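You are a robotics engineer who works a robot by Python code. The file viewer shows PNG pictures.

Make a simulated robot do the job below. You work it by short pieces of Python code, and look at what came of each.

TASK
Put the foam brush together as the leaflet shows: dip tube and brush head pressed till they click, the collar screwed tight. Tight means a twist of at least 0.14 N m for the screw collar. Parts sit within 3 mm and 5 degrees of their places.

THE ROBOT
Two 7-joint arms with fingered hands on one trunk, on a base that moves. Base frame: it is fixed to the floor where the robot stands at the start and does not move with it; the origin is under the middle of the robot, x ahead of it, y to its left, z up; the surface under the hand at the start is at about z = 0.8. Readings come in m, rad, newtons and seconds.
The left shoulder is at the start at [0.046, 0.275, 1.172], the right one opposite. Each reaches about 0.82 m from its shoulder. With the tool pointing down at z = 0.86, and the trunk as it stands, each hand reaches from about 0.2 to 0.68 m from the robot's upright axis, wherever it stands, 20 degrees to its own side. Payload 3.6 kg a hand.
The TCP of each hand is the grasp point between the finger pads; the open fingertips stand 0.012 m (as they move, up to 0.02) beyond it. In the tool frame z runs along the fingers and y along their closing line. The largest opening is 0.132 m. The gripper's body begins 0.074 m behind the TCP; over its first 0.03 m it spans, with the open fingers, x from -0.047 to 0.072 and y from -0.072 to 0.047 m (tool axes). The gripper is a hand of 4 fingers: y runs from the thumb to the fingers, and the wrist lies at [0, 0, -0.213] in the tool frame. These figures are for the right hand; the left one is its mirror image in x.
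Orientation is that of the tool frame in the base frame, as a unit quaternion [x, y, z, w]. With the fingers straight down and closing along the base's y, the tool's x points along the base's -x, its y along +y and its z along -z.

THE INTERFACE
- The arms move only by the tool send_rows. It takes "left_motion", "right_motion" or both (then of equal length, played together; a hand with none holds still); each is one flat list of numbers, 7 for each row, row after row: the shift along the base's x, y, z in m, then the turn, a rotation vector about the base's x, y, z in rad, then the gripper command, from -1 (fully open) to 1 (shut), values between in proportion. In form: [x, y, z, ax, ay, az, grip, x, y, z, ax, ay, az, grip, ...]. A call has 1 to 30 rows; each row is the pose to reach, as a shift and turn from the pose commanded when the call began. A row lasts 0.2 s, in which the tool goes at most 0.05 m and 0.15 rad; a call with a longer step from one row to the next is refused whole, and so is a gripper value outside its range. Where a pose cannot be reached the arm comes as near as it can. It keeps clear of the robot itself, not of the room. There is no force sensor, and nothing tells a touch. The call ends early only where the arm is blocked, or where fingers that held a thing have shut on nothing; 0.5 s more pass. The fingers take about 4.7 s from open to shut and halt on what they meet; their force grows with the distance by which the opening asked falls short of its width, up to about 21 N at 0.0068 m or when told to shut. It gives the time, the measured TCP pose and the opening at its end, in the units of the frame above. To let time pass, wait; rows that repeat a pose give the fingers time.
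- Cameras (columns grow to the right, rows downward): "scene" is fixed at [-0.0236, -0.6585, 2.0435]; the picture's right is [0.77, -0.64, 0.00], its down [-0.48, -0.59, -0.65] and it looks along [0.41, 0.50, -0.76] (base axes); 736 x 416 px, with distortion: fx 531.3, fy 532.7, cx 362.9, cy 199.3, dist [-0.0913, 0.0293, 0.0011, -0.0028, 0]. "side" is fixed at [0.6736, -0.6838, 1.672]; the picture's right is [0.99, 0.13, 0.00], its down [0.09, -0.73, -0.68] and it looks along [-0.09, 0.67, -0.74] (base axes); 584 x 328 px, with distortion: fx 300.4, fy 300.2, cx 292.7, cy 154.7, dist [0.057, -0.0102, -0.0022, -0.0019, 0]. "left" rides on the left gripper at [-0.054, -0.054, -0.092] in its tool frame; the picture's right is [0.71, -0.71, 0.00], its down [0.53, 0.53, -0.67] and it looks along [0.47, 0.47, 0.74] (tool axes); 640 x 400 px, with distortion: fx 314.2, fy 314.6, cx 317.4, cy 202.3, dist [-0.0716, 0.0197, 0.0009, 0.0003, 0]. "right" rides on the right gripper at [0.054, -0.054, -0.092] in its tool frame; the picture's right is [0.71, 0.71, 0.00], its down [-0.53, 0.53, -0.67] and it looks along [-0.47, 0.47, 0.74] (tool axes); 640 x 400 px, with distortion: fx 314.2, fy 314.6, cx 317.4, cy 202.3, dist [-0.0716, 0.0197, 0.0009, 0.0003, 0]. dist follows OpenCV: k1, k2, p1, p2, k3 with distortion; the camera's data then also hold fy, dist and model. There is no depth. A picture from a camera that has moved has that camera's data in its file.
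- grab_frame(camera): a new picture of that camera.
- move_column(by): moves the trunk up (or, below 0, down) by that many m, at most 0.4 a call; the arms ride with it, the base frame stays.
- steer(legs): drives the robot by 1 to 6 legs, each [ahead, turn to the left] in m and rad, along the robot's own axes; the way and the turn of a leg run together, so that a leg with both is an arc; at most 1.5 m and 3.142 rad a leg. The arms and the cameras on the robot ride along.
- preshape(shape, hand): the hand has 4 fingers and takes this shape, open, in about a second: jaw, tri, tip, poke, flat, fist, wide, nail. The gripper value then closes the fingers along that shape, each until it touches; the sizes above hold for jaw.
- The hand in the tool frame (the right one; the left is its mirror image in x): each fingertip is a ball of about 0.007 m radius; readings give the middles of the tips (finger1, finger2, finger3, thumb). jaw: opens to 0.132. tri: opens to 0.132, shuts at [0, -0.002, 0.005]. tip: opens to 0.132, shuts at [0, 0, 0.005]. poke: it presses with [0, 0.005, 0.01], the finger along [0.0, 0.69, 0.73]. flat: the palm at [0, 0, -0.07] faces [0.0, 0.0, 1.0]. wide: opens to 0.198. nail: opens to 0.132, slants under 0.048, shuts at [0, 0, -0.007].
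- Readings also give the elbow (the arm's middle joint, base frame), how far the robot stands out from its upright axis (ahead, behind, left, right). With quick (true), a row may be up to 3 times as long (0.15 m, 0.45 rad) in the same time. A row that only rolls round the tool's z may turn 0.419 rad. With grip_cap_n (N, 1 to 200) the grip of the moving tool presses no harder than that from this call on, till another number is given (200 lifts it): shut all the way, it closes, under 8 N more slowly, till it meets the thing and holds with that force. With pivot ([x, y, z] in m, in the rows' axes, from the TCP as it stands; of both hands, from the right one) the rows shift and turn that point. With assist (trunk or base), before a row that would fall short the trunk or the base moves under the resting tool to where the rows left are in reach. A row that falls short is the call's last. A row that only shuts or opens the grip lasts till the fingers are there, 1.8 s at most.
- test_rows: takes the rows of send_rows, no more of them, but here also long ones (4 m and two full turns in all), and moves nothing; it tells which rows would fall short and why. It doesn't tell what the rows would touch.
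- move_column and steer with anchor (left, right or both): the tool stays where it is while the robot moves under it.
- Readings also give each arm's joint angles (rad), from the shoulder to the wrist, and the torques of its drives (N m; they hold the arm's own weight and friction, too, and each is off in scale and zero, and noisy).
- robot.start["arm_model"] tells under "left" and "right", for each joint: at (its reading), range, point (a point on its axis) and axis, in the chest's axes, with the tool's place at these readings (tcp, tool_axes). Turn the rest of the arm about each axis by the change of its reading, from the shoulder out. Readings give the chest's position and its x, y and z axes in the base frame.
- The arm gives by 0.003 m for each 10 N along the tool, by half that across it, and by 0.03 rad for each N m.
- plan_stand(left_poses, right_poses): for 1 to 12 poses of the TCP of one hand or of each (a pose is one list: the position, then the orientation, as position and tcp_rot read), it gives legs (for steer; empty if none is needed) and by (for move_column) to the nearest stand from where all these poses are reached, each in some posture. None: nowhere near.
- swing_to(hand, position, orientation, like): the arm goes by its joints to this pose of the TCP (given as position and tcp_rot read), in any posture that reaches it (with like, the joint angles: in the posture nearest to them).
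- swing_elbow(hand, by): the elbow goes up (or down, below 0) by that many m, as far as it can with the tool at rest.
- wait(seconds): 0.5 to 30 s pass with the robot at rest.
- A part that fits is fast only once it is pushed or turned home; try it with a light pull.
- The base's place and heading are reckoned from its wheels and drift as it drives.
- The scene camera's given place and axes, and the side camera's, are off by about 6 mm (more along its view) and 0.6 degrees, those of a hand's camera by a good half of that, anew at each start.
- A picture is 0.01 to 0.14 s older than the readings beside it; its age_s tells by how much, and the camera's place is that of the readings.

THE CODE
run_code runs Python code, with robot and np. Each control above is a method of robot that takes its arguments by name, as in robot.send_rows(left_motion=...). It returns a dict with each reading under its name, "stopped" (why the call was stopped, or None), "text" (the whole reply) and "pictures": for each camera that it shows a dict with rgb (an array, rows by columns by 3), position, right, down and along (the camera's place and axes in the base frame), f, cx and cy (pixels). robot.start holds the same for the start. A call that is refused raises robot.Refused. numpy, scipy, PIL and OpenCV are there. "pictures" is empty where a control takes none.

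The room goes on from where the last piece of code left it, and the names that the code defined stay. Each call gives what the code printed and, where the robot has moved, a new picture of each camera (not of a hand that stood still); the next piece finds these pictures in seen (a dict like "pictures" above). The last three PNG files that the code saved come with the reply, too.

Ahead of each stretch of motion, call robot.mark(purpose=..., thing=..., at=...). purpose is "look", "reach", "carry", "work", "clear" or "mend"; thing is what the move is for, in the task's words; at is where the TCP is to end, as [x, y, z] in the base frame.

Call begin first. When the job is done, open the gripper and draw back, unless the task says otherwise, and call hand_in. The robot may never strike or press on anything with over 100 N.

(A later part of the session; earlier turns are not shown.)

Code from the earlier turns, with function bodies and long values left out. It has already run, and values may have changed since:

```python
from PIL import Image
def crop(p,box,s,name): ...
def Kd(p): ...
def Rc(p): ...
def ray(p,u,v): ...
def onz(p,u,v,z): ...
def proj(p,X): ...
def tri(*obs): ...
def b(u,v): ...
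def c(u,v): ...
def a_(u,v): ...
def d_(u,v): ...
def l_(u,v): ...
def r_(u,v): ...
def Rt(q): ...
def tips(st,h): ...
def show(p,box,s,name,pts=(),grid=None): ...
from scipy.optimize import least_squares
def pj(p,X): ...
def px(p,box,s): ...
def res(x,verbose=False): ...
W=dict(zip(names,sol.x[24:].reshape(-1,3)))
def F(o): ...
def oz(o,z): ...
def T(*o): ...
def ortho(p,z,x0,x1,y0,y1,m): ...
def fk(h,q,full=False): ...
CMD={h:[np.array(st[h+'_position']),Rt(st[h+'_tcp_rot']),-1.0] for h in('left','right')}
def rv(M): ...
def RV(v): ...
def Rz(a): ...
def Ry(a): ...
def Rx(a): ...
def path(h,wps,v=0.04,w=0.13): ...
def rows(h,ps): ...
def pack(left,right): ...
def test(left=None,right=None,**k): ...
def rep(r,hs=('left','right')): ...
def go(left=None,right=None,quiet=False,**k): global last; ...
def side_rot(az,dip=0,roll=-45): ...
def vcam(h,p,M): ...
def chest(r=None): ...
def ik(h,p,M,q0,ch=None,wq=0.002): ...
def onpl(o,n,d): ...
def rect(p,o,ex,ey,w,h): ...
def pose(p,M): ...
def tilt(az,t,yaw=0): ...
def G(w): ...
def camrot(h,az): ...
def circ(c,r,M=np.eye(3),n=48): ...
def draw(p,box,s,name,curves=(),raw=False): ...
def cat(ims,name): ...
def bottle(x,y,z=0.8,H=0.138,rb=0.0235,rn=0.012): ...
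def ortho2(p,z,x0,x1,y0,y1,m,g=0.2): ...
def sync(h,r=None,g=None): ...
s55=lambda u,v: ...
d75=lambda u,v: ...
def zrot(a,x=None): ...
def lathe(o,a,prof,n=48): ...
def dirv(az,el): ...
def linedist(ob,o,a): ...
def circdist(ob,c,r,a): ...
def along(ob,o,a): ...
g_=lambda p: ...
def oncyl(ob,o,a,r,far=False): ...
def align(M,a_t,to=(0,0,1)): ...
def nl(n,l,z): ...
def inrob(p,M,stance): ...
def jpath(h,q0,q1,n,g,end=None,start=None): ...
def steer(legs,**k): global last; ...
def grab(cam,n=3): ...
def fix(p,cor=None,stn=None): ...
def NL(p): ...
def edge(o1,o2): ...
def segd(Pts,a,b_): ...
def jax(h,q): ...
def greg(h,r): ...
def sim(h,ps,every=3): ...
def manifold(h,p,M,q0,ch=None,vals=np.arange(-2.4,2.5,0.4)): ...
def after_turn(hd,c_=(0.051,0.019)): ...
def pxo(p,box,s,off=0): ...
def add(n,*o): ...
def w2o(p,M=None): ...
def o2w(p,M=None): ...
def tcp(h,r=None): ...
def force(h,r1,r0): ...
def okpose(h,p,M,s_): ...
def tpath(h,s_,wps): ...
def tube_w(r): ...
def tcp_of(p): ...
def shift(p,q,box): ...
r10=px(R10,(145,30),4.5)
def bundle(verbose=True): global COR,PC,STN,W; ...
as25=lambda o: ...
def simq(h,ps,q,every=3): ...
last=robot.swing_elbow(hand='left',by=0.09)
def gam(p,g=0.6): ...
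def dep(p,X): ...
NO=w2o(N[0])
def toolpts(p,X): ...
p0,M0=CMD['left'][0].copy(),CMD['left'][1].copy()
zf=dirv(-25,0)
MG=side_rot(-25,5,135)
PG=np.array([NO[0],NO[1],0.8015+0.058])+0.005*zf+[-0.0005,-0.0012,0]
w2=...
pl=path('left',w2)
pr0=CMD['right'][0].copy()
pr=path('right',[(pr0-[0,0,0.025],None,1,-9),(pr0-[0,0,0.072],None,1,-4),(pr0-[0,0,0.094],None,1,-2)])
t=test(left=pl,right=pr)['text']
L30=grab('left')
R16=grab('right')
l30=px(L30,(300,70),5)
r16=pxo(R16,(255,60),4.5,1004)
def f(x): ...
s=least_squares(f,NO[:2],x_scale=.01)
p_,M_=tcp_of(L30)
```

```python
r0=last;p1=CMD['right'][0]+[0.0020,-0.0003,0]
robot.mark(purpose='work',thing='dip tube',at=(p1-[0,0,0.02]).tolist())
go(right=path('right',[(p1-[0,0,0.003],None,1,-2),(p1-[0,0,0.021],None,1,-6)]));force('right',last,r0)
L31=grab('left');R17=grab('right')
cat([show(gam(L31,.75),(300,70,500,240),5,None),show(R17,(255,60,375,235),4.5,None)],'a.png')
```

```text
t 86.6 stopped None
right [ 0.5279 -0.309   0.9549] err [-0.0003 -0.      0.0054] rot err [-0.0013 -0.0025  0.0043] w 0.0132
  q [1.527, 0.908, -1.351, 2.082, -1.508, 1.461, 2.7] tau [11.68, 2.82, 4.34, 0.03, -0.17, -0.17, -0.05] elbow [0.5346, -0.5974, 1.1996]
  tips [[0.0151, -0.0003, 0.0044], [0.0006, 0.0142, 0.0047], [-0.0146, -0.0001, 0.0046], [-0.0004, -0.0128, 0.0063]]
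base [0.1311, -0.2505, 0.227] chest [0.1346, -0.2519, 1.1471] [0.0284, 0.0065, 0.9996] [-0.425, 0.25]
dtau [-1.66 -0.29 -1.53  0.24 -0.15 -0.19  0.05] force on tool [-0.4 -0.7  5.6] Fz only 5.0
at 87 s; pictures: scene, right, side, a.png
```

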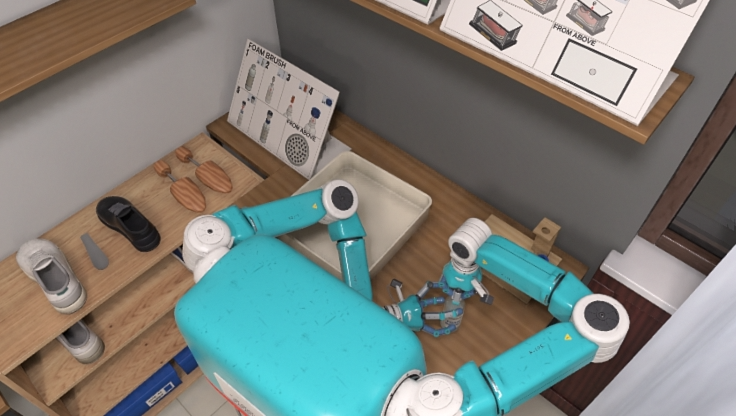

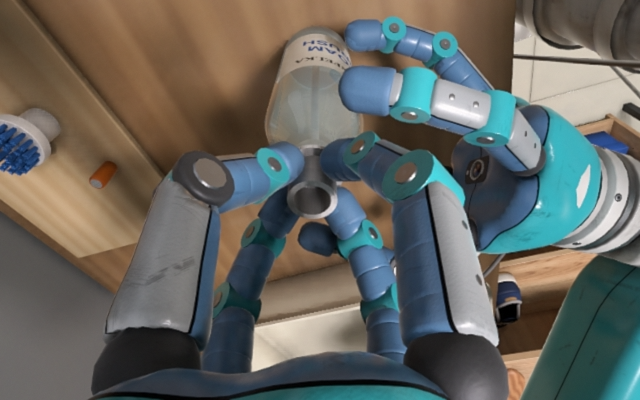

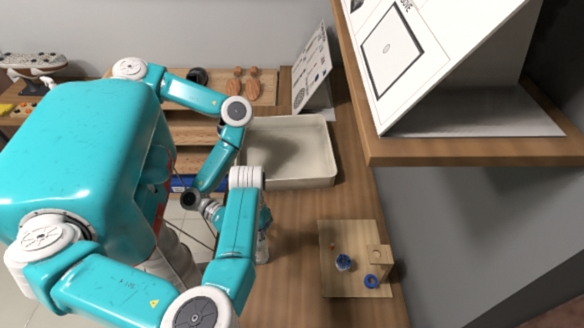

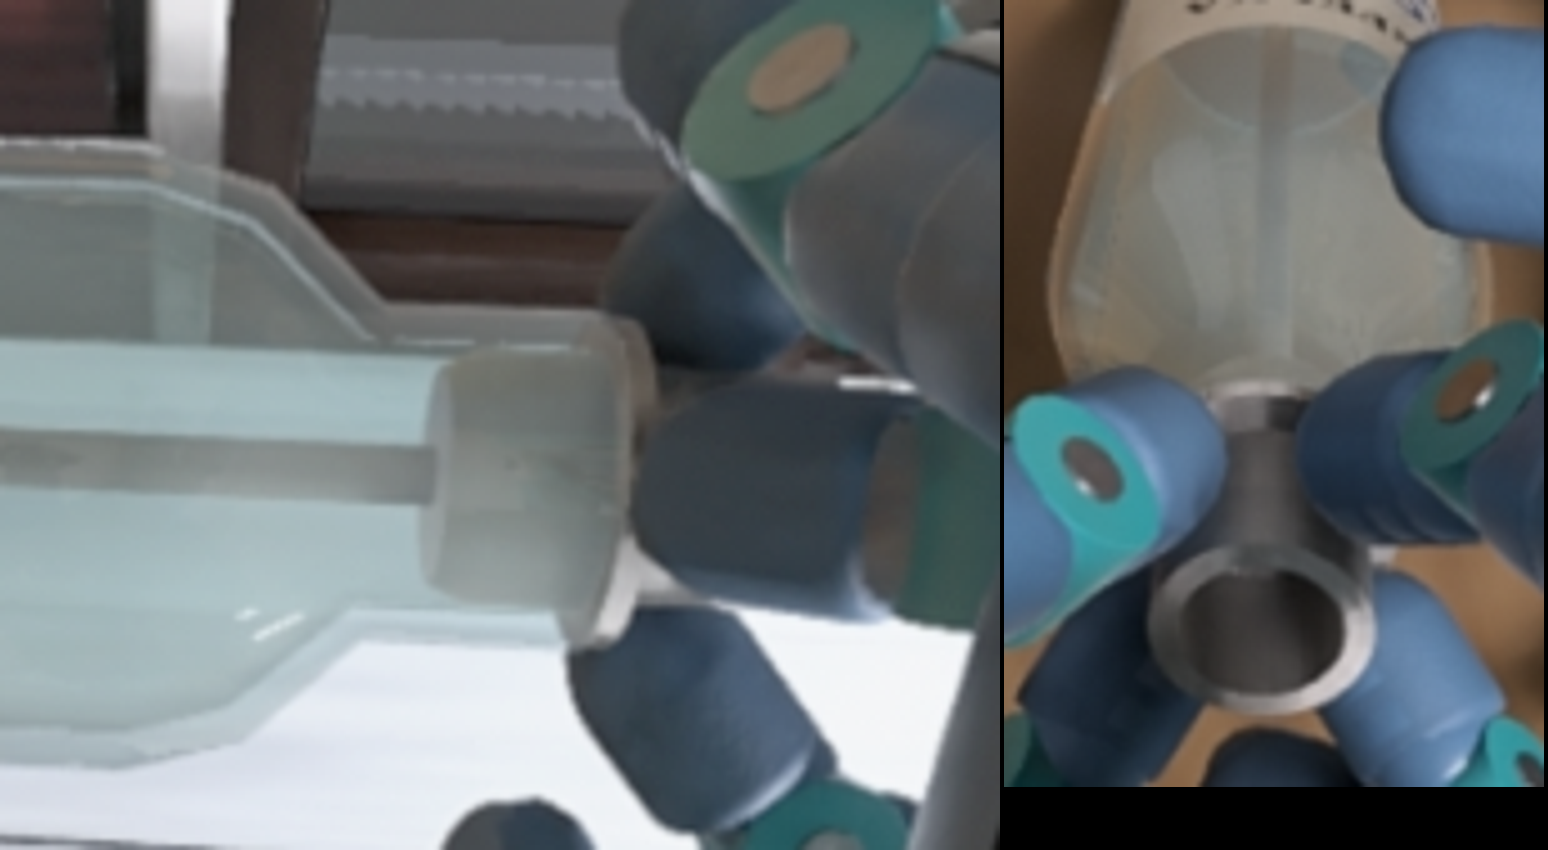

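```python
p2=CMD['right'][0]+[-0.0010,-0.0004,0]
go(right=path('right',[(p2-[0,0,0.001],None,1,-1),(p2-[0,0,0.008],None,1,-3)]));force('right',last,r0)
L32=grab('left')
cat([show(gam(L31,.75),(360,115,450,215),8,None),show(gam(L32,.75),(360,115,450,215),8,None)],'a.png')
```

```text
t 87.7 stopped None
right [ 0.5265 -0.3098  0.9528] err [-0.0007 -0.0004  0.0113] rot err [ 0.0017 -0.0058  0.0043] w 0.014
  q [1.524, 0.908, -1.349, 2.086, -1.517, 1.459, 2.704] tau [6.37, 1.3, -0.19, 0.29, -0.11, -0.4, -0.1] elbow [0.5379, -0.5972, 1.1987]
  tips [[0.0151, -0.0003, 0.0044], [0.0006, 0.0142, 0.0047], [-0.0146, -0.0001, 0.0046], [0.0001, -0.0128, 0.0042]]
base [0.1311, -0.2505, 0.227] chest [0.1345, -0.2522, 1.1482] [0.0274, 0.0065, 0.9996] [-0.425, 0.25]
dtau [-6.96 -1.81 -6.06  0.49 -0.08 -0.42  0.  ] force on tool [-0.3 -1.6 21.6] Fz only 20.8
at 88 s; pictures: scene, side, a.png
```

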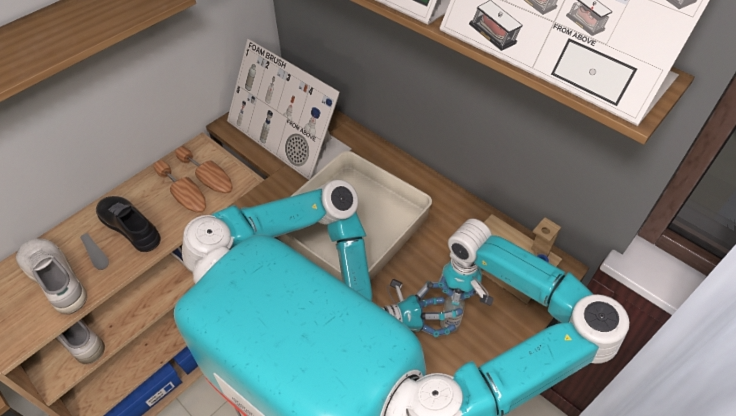

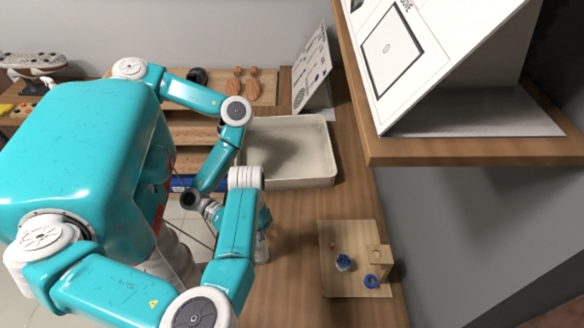

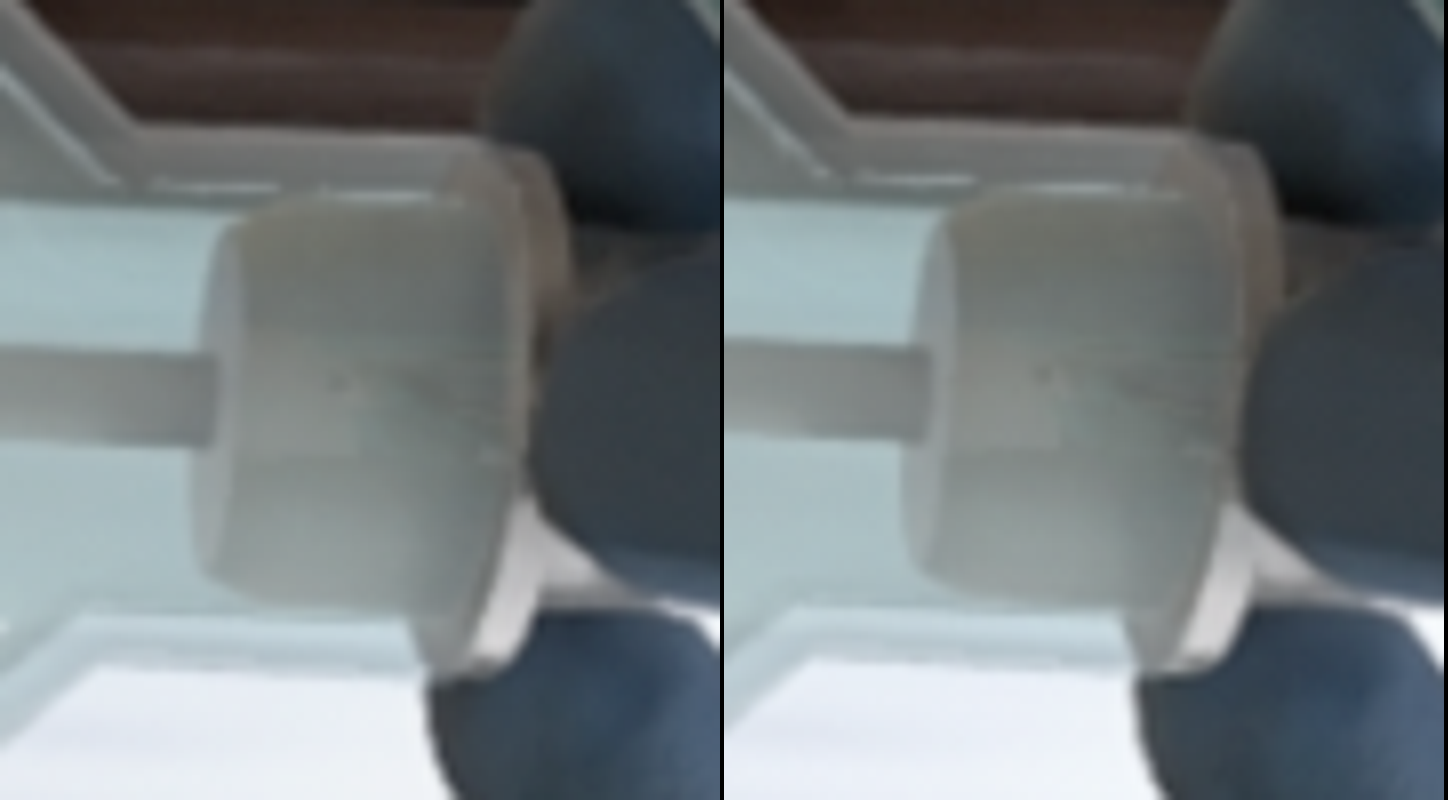

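```python
p3=CMD['right'][0].copy();pl0=CMD['left'][0].copy()
PG=np.r_[pl0[:2],0.8595]+0.0235*zf+[0.0003,0.0,0]
robot.mark(purpose='reach',thing='bottle',at=PG.tolist())
pr=path('right',[(p3+[-0.0005,0,-0.004],None,1,-2),(p3+[0,0,0.008],None,1,-3)])
pl=path('left',[(PG,MG,None,-5)])
go(left=pl,right=pr,quiet=True)
if not last['stopped']:
    go(left=path('left',[(None,None,1,-1),(None,None,1,-2)]),grip_cap_n=14);rep(last,['right']);force('right',last,r0)
    L33=grab('left');R18=grab('right');r1=last
```

```text
t 91.7 stopped None
left [ 0.5335 -0.312   0.8588] err [ 0.0016  0.0016 -0.0007] rot err [ 0.0006 -0.0026 -0.0002] w 0.0587
  q [1.381, -0.01, -2.037, 1.688, -0.407, -1.489, -0.18] tau [11.54, 1.59, 4.88, 2.47, -0.38, -0.05, 0.03] elbow [0.4037, -0.0034, 1.0565]
  tips [[-0.0358, 0.0002, 0.0049], [0.0004, 0.0373, 0.0048], [0.0334, 0.0001, 0.0046], [0.0003, -0.0339, 0.0038]]
base [0.1311, -0.2505, 0.227] chest [0.1365, -0.2519, 1.1471] [0.0287, 0.0066, 0.9996] [-0.425, 0.25]
t 91.7 stopped None
right [ 0.525  -0.3105  0.9528] err [-0.0022 -0.0011  0.0033] rot err [-0.0025  0.0014  0.0024] w 0.014
  q [1.525, 0.908, -1.347, 2.087, -1.508, 1.463, 2.705] tau [11.87, 2.97, 4.65, -0.34, -0.35, 0.04, -0.04] elbow [0.5376, -0.5978, 1.1981]
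  tips [[0.0151, -0.0003, 0.0044], [0.0006, 0.0142, 0.0047], [-0.0146, -0.0001, 0.0046], [0.0001, -0.0128, 0.0042]]
base [0.1311, -0.2505, 0.227] chest [0.1365, -0.2519, 1.1471] [0.0287, 0.0066, 0.9996] [-0.425, 0.25]
dtau [-1.45 -0.13 -1.21 -0.14 -0.33  0.02  0.06] force on tool [-1.3 -0.1  4.8] Fz only 4.1
at 92 s; pictures: scene, left, side
```

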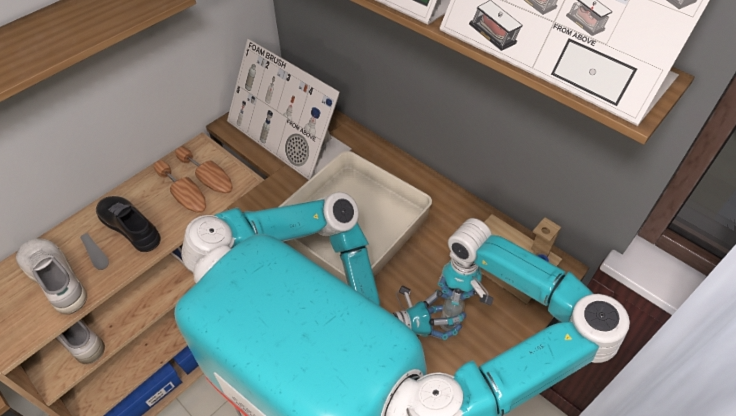

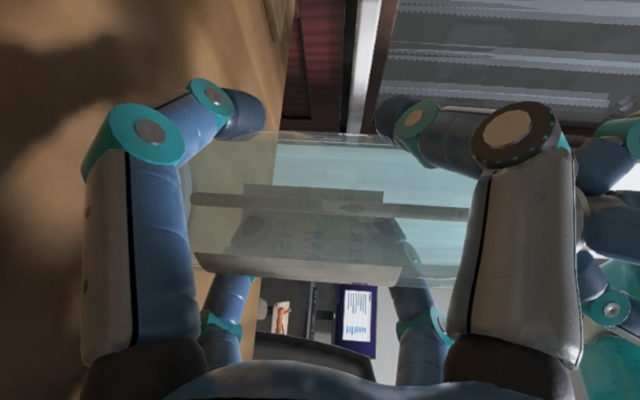

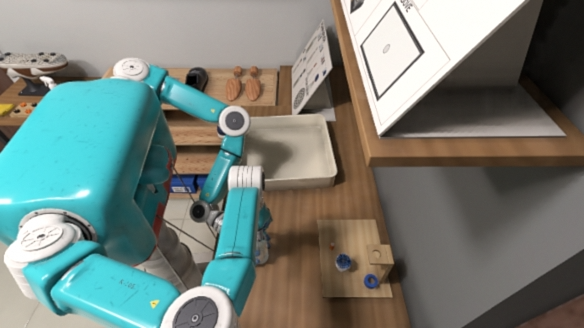

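```python
robot.mark(purpose='work',thing='dip tube',at=(CMD['right'][0]+[0,0,0.0055]).tolist())
go(right=path('right',[(CMD['right'][0]+[0,0,0.0055],None,1,-3)]));force('right',last,r0);force('left',last,r1);print(last['left_position'])
L34=grab('left');R19=grab('right')
Image.fromarray(np.vstack([show(gam(p,.7),(170,115,640,300),3.2,None) for p in (L33,L34)])).save('a.png')
cat([show(R18,(230,20,400,260),4,None),show(R19,(230,20,400,260),4,None)],'b.png')
```

```text
t 92.7 stopped None
right [ 0.5269 -0.3111  0.954 ] err [-0.0003 -0.0017 -0.001 ] rot err [-0.005   0.0027  0.0024] w 0.0132
  q [1.529, 0.908, -1.346, 2.086, -1.501, 1.466, 2.704] tau [15.3, 4.17, 7.65, -0.75, -0.39, 0.0, -0.06] elbow [0.5385, -0.5958, 1.2011]
  tips [[0.0151, 0.0005, 0.0065], [0.0006, 0.0142, 0.0047], [-0.0146, -0.0001, 0.0046], [0.0001, -0.0128, 0.0042]]
base [0.1311, -0.2505, 0.227] chest [0.1367, -0.2519, 1.1471] [0.0289, 0.0066, 0.9996] [-0.425, 0.25]
dtau [ 1.98  1.07  1.79 -0.53 -0.37 -0.02  0.04] force on tool [-1.7 -0.2 -5.5] Fz only -6.3
dtau [-0.9   0.13 -0.96 -0.16  0.45  0.44 -0.04] force on tool [-0.8  0.6  3.2] Fz only 2.8
[0.5326, -0.3133, 0.86]
at 93 s; pictures: scene, side, a.png, b.png
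```

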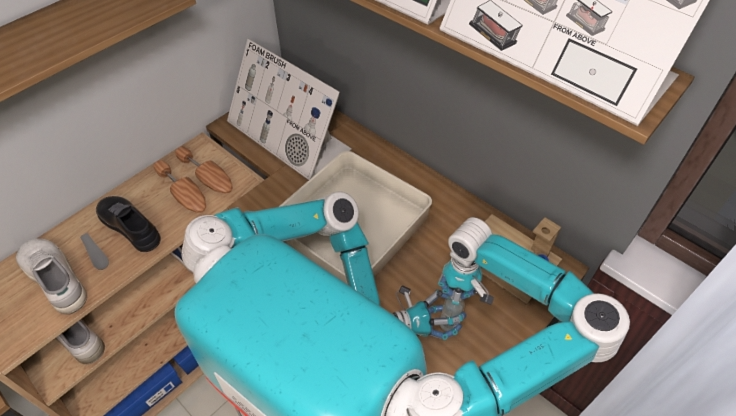

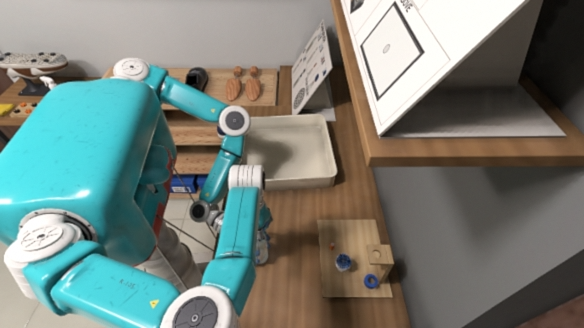

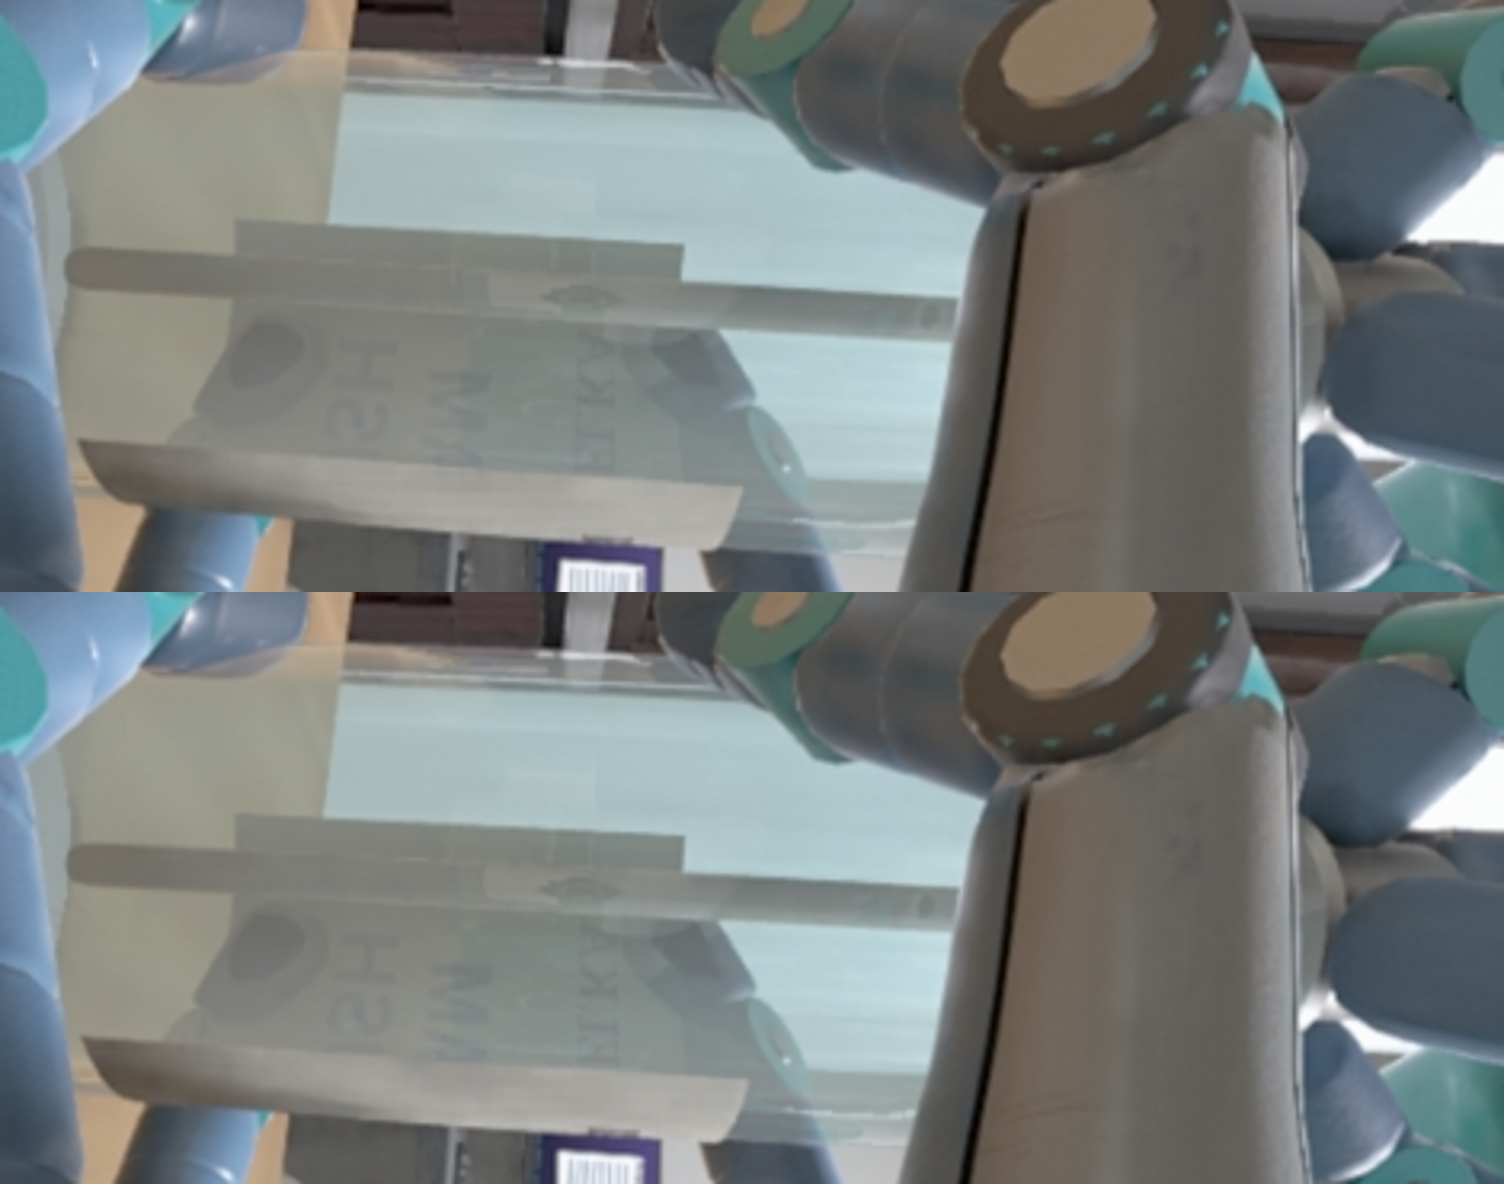

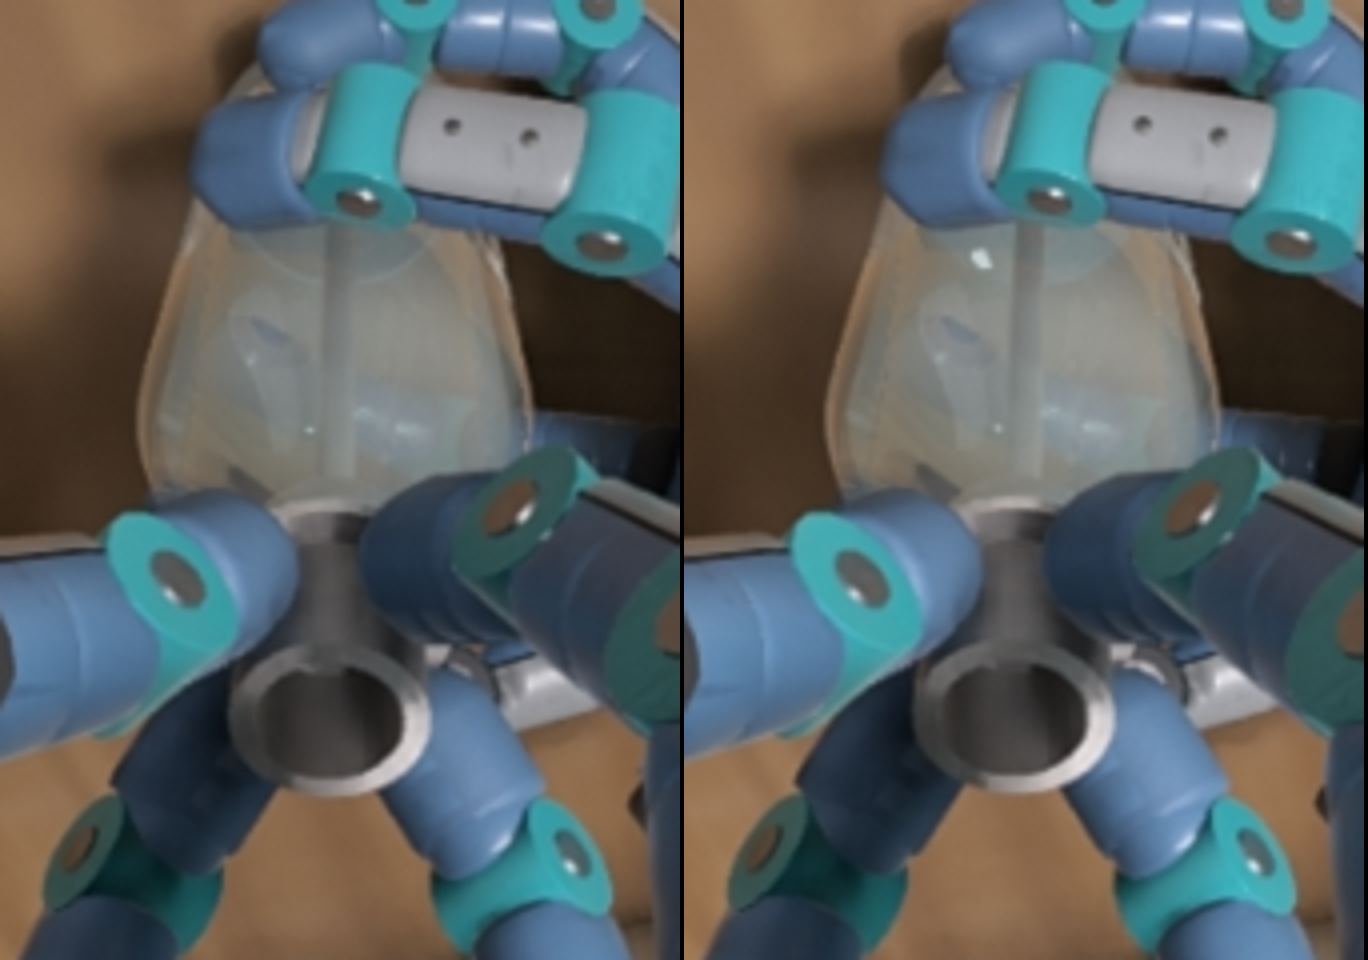

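```python
p0=CMD['right'][0].copy();SPG=np.array([0.5265,-0.3097,0.9585]);CMD_AXIS=p0.copy()
MO=camrot('right',-110);OR=np.array([0.7385,-0.2603,0.8334])
ps=path('right',[(p0-[0,0,0.003],None,1,-1),(None,None,G(0.036),-1),(p0+[0.002,0,0.03],None,G(0.04),-2),([0.60,-0.295,0.985],camrot('right',-105),None),([0.70,-0.27,0.925],MO,None),(OR+[0,0,0.035],MO,None,0.025)])
t=test(right=ps)['text'];print(t)
if t.startswith('every'):
    robot.mark(purpose='reach',thing='orange insert',at=(OR-[0,0,0.003]).tolist());go(right=ps)
```

```text
every row is in reach
right fingertips at the last pose, as now bent (base frame): [[0.724, -0.267, 0.865], [0.732, -0.247, 0.866], [0.751, -0.255, 0.866], [0.743, -0.273, 0.866]]
t 96.3 stopped None
right [ 0.7371 -0.2606  0.8707] err [-0.0014 -0.0003  0.0023] rot err [-0.0004  0.002   0.0012] w 0.0393
  q [1.466, 0.468, -1.419, 0.904, -1.529, 1.395, 2.075] tau [17.46, 4.47, 4.32, 0.25, -0.15, -0.08, -0.02] elbow [0.5451, -0.4733, 1.1356]
  tips [[0.026, 0.0003, 0.0052], [0.0001, 0.027, 0.0042], [-0.0261, -0.0005, 0.0057], [0.0006, -0.0276, 0.0046]]
base [0.1311, -0.2505, 0.227] chest [0.1366, -0.2523, 1.1457] [0.0291, 0.0067, 0.9996] [-0.425, 0.25]
at 96 s; pictures: scene, right, side
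```

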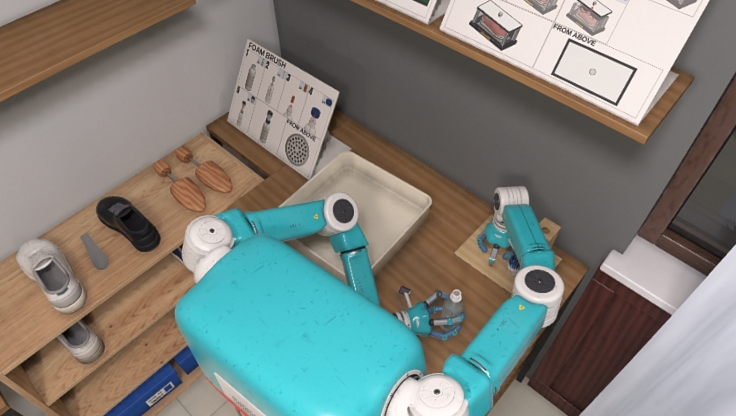

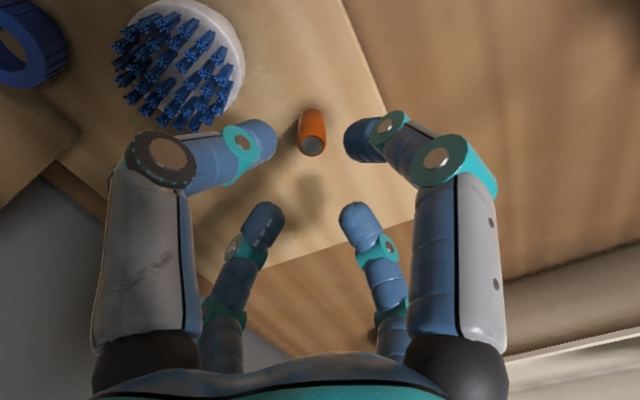

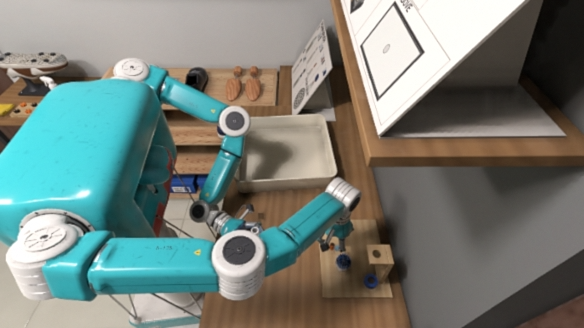

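```python
R20=grab('right');L35=grab('left');print(tcp_of(R20)[0],tcp('right')[0],CMD['right'][0])
draw(R20,(0,0,640,400),2.4,'a.png',[[W[n] for n in W]]);draw(R20,(260,60,370,160),8,'b.png',lathe([OR[0],OR[1],0.8054],[0,0,1],[(0,.0062),(.028,.0062)]));show(gam(L35,.7),(560,160,640,280),7,'c.png');
```

```text
[ 0.736  -0.2613  0.8682] [ 0.7371 -0.2606  0.8707] [ 0.7385 -0.2603  0.8684]
at 96 s; pictures: a.png, b.png, c.png
```

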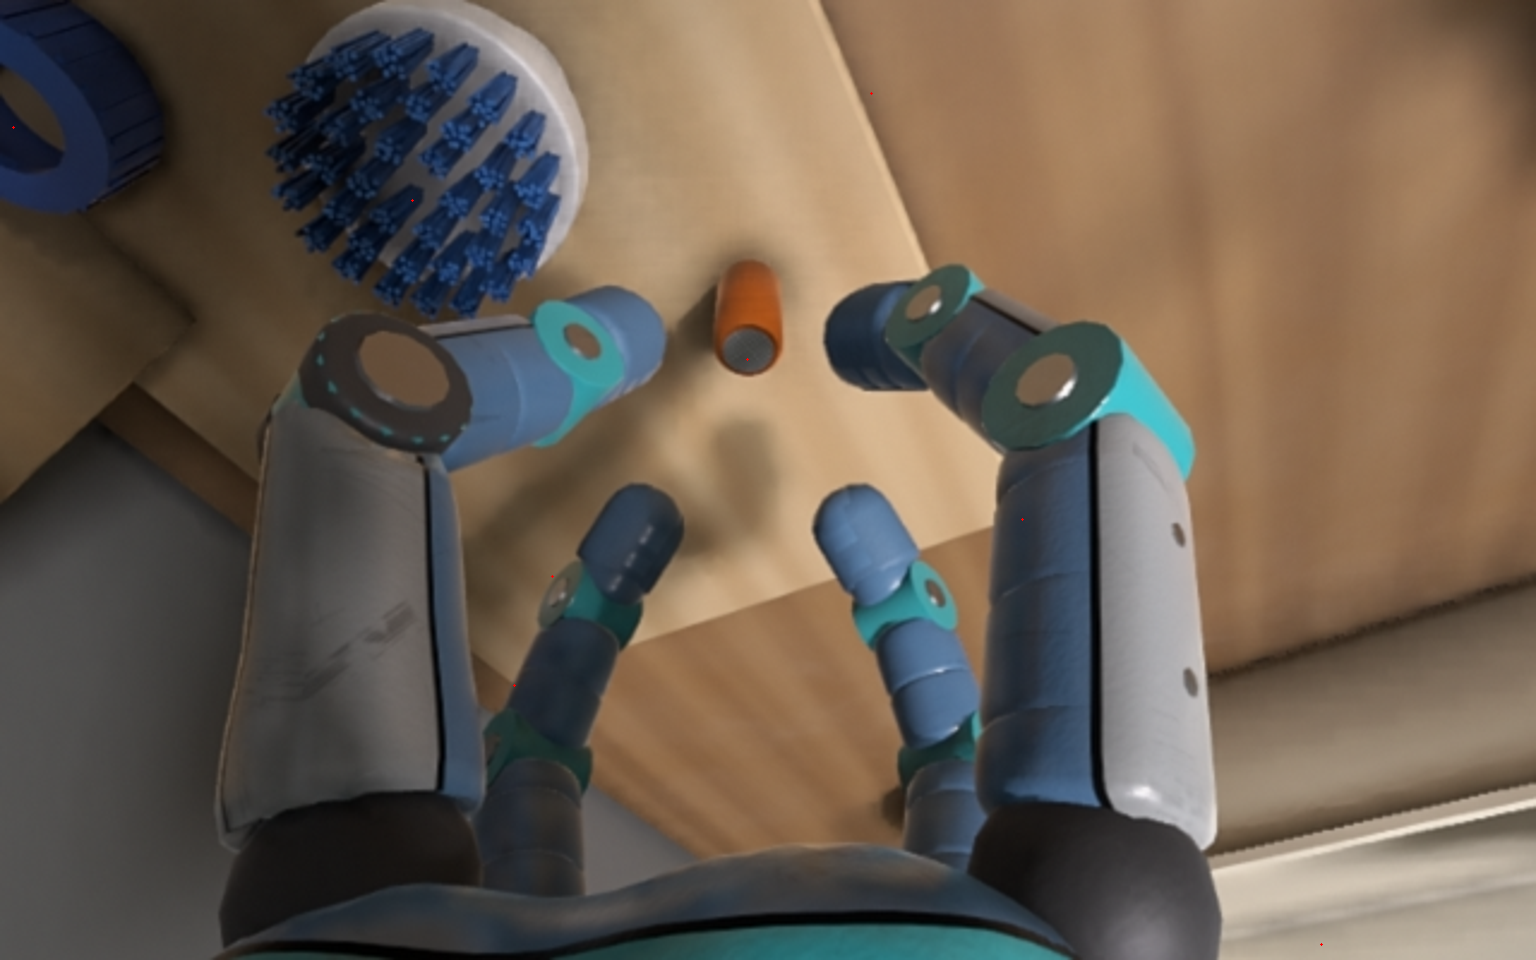

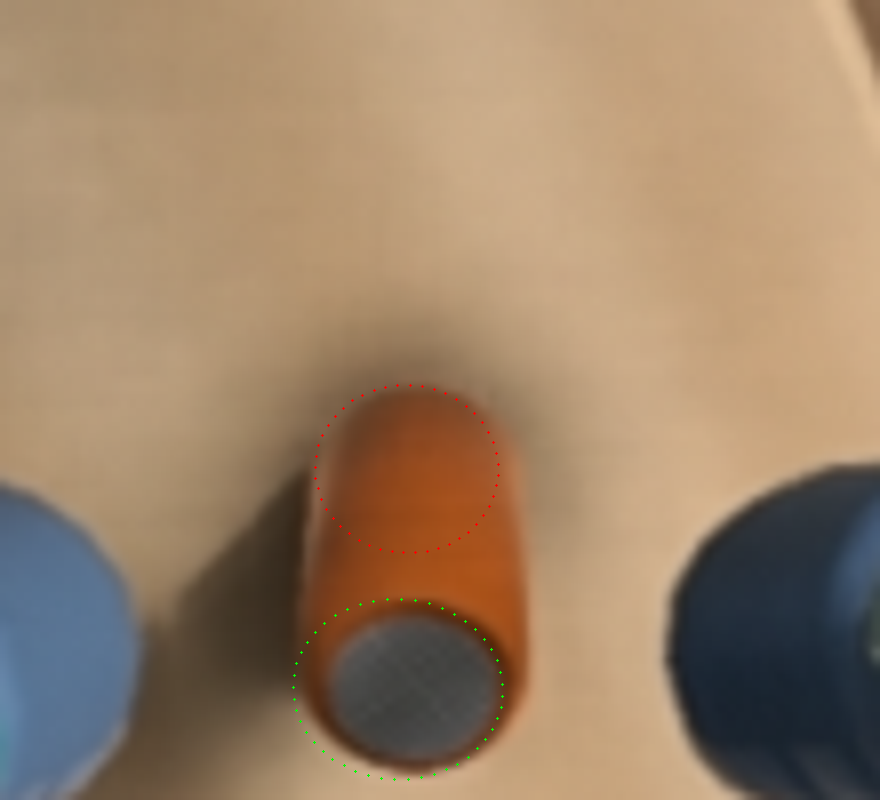

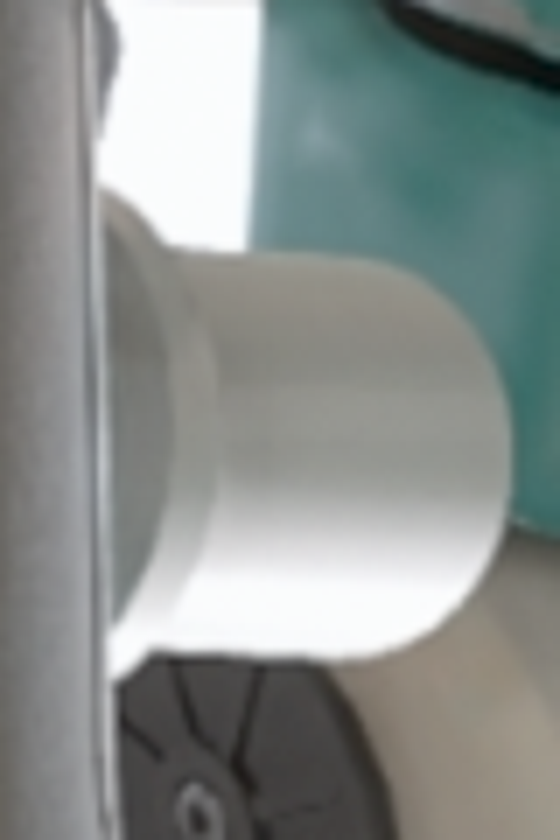

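```python
r20=px(R20,(260,60),8);O1=oz(r20(414,685),0.8334);print(O1,O1-tcp_of(R20)[0])
PO=CMD['right'][0]+(O1-tcp_of(R20)[0]);PO[2]=0.8334-0.0035-0.001
MO=camrot('right',-68)
ps=path('right',[(PO+[0,0,0.022],MO,None,-6),(PO,MO,None,-3)])
t=test(right=ps)['text'];print(t)
if t.startswith('every'): go(right=ps)
```

```text
[ 0.7374 -0.2604  0.8334] [ 0.0014  0.0009 -0.0348]
every row is in reach
right fingertips at the last pose, as now bent (base frame): [[0.729, -0.284, 0.825], [0.714, -0.25, 0.826], [0.749, -0.236, 0.826], [0.764, -0.271, 0.826]]
t 98.5 stopped None
right [ 0.7401 -0.2607  0.8329] err [ 0.0002 -0.0013  0.004 ] rot err [-0.0039 -0.005  -0.0045] w 0.0393
  q [1.414, 0.412, -1.435, 0.822, -1.557, 1.337, 1.312] tau [17.42, 3.52, 4.33, 0.41, -0.09, -0.04, -0.01] elbow [0.5406, -0.4638, 1.1141]
  tips [[0.026, 0.0003, 0.0052], [0.0001, 0.027, 0.0042], [-0.0261, -0.0005, 0.0057], [0.0006, -0.0276, 0.0046]]
base [0.1311, -0.2505, 0.227] chest [0.1366, -0.2522, 1.1457] [0.0291, 0.0068, 0.9996] [-0.425, 0.25]
at 98 s; pictures: scene, right, side
```

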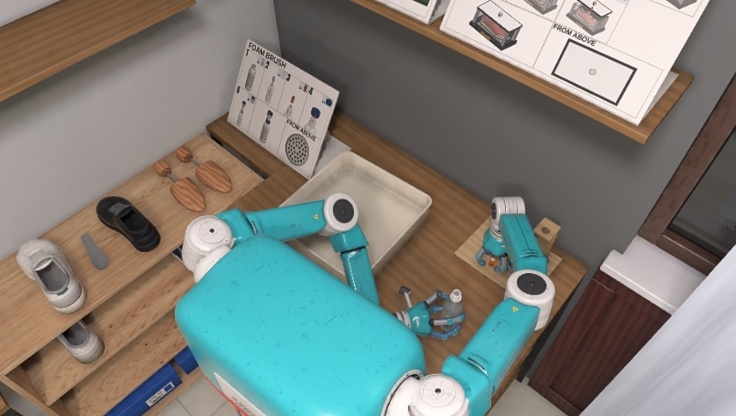

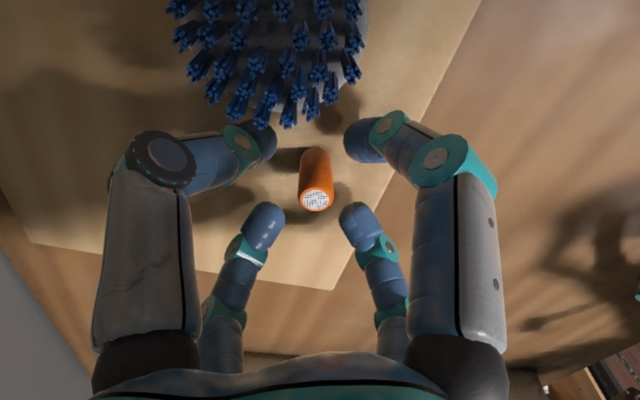

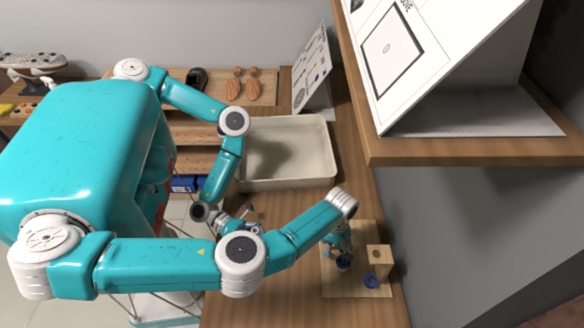

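```python
R21=grab('right');print(tcp_of(R21)[0],tcp('right')[0],CMD['right'][0])
z0=tcp_of(R21)[0][2]
draw(R21,(240,90,390,250),6,'a.png',[toolpts(R21,circ([0,0,z0-z],r_)) for z,r_ in((0.8334,0.006),(0.8054,0.006))]+[toolpts(R21,last['right_fingertips'])]);
```

```text
[ 0.7393 -0.2606  0.8308] [ 0.7401 -0.2607  0.8329] [ 0.7399 -0.2594  0.8289]
at 98 s; pictures: a.png
```

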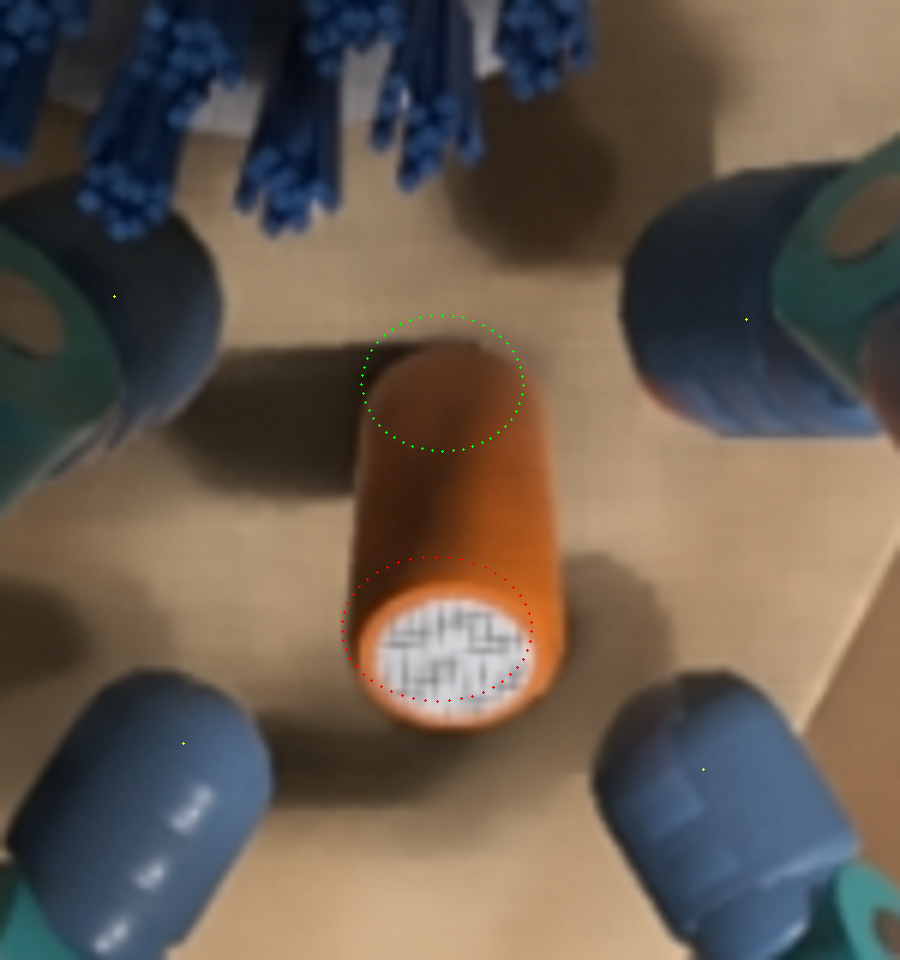

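```python
r21=px(R21,(240,90),6)
print(T(r20(414,685),r21(456,656)),T(r20(414,685),r21(456,656),r10(516,495),(R16,103.5,171.5)))
O2=oz(r21(456,656),0.8334);d=O2-tcp_of(R21)[0];print(O2,d)
d[2]=-0.001;d[:2]*=0.9
go(right=path('right',[(CMD['right'][0]+d,None,None,-2),(None,None,1,-1),(None,None,1,-2)]),grip_cap_n=4)
R22=grab('right');z0=tcp_of(R22)[0][2]
draw(R22,(240,90,390,250),6,'a.png',[toolpts(R22,circ([0,0,z0-z],r_)) for z,r_ in((0.8334,0.006),(0.8054,0.006))]);
```

```text
(array([ 0.7375, -0.2603,  0.8341]), [0.0005, 0.0005]) (array([ 0.7376, -0.2607,  0.8334]), [0.0003, 0.0012, 0.0015, 0.0014])
[ 0.7373 -0.2591  0.8334] [-0.0019  0.0015  0.0026]
t 101.4 stopped None
right [ 0.7366 -0.2587  0.8313] err [-0.0016 -0.0007  0.0034] rot err [-0.0039 -0.005  -0.0045] w 0.0102
  q [1.412, 0.41, -1.436, 0.833, -1.559, 1.335, 1.323] tau [17.41, 3.72, 4.28, 0.23, -0.08, -0.01, -0.05] elbow [0.5403, -0.4632, 1.1114]
  tips [[0.01, 0.0, 0.0046], [-0.0001, 0.011, 0.0043], [-0.0141, 0.0, 0.0046], [0.0002, -0.0124, 0.0049]]
base [0.1311, -0.2505, 0.227] chest [0.1366, -0.2522, 1.1457] [0.0291, 0.0067, 0.9996] [-0.425, 0.25]
at 101 s; pictures: scene, right, side, a.png
```

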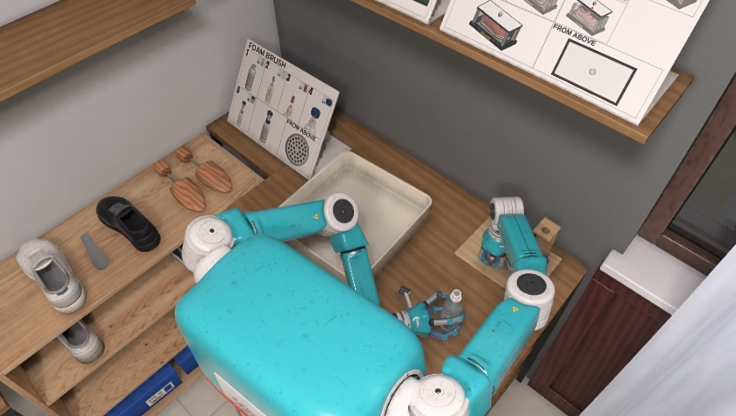

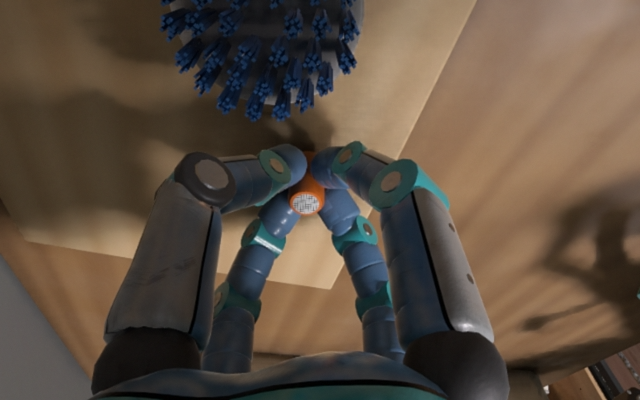

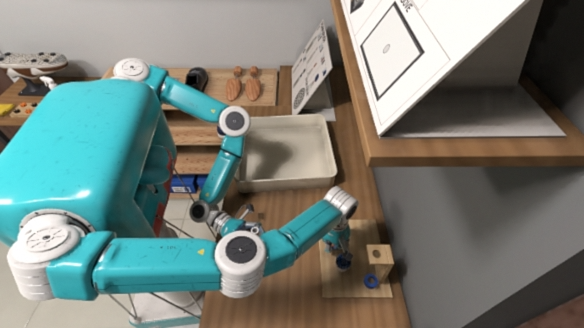

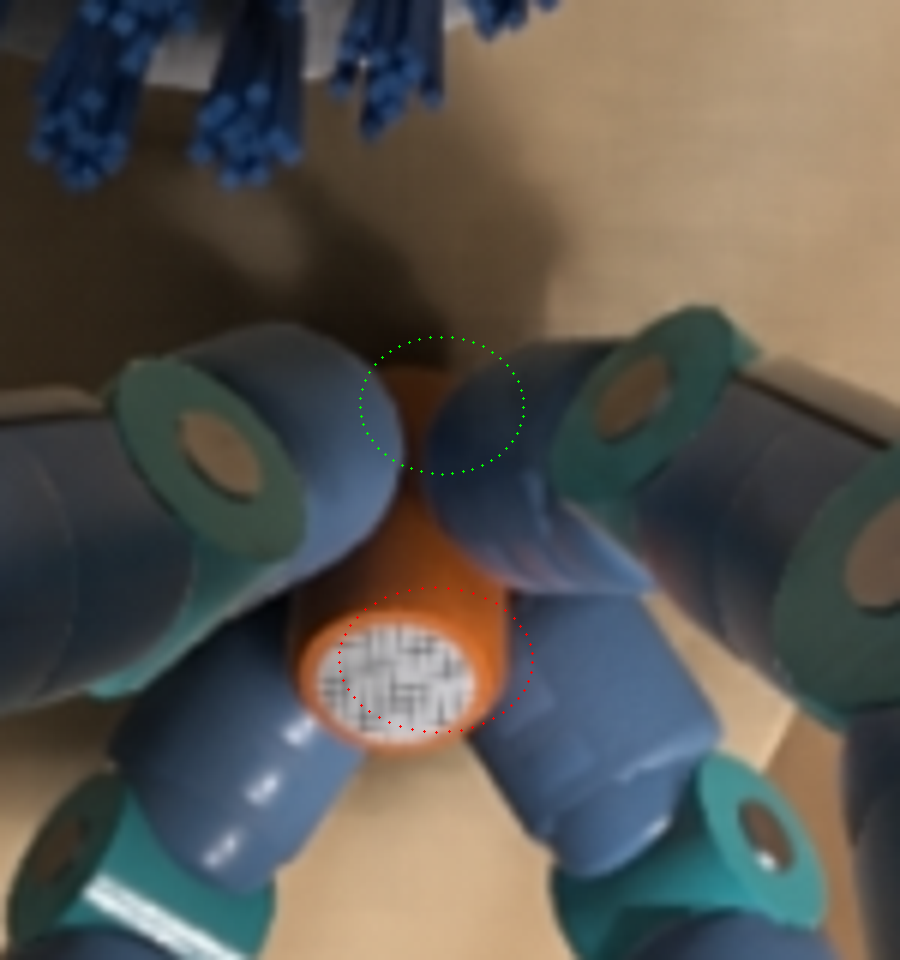

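```python
MI=camrot('right',8);off_t=np.array([-0.0028,-0.0003,0])
PI=np.array([0.5275,-0.3090,0.992])-MI@off_t
robot.mark(purpose='carry',thing='orange insert',at=(PI-[0,0,0.022]).tolist())
p0=CMD['right'][0].copy()
go(right=path('right',[(p0+[0,0,0.012],None,1,-2)]),quiet=True)
R23=grab('right',1);sh_=shift(R22,R23,(288,180,326,218));print(sh_,last['right_width'])
if not last['stopped'] and np.abs(sh_).max()<1.5:
    ps=path('right',[(p0+[-0.012,0.008,0.055],None,1,-2),([0.69,-0.265,0.95],camrot('right',-46),1,-3),([0.59,-0.295,1.0],camrot('right',-14),1,-4),(PI+[0,0,0.006],MI,1,-3),(PI,MI,1,-1)])
    t=test(right=ps)['text'];print(t)
    if t.startswith('every'): go(right=ps)
```

```text
[ 0.03 -0.01] 0.0102
every row is in reach
right fingertips at the last pose, as now bent (base frame): [[0.537, -0.318, 0.989], [0.522, -0.32, 0.989], [0.518, -0.303, 0.989], [0.536, -0.302, 0.989]]
t 105.4 stopped None
right [ 0.5284 -0.3111  0.9933] err [-0.0012 -0.0002  0.0013] rot err [-0.0013  0.0025 -0.0034] w 0.0102
  q [1.553, 0.93, -1.248, 2.072, -1.422, 1.55, 0.77] tau [12.81, 2.63, 5.59, -0.65, -0.13, -0.1, 0.0] elbow [0.5356, -0.6004, 1.2094]
  tips [[0.01, 0.0, 0.0046], [-0.0001, 0.011, 0.0043], [-0.0141, 0.0, 0.0046], [0.0002, -0.0124, 0.0049]]
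base [0.1311, -0.2505, 0.227] chest [0.1364, -0.2523, 1.1457] [0.0289, 0.0067, 0.9996] [-0.425, 0.25]
at 105 s; pictures: scene, right, side
```

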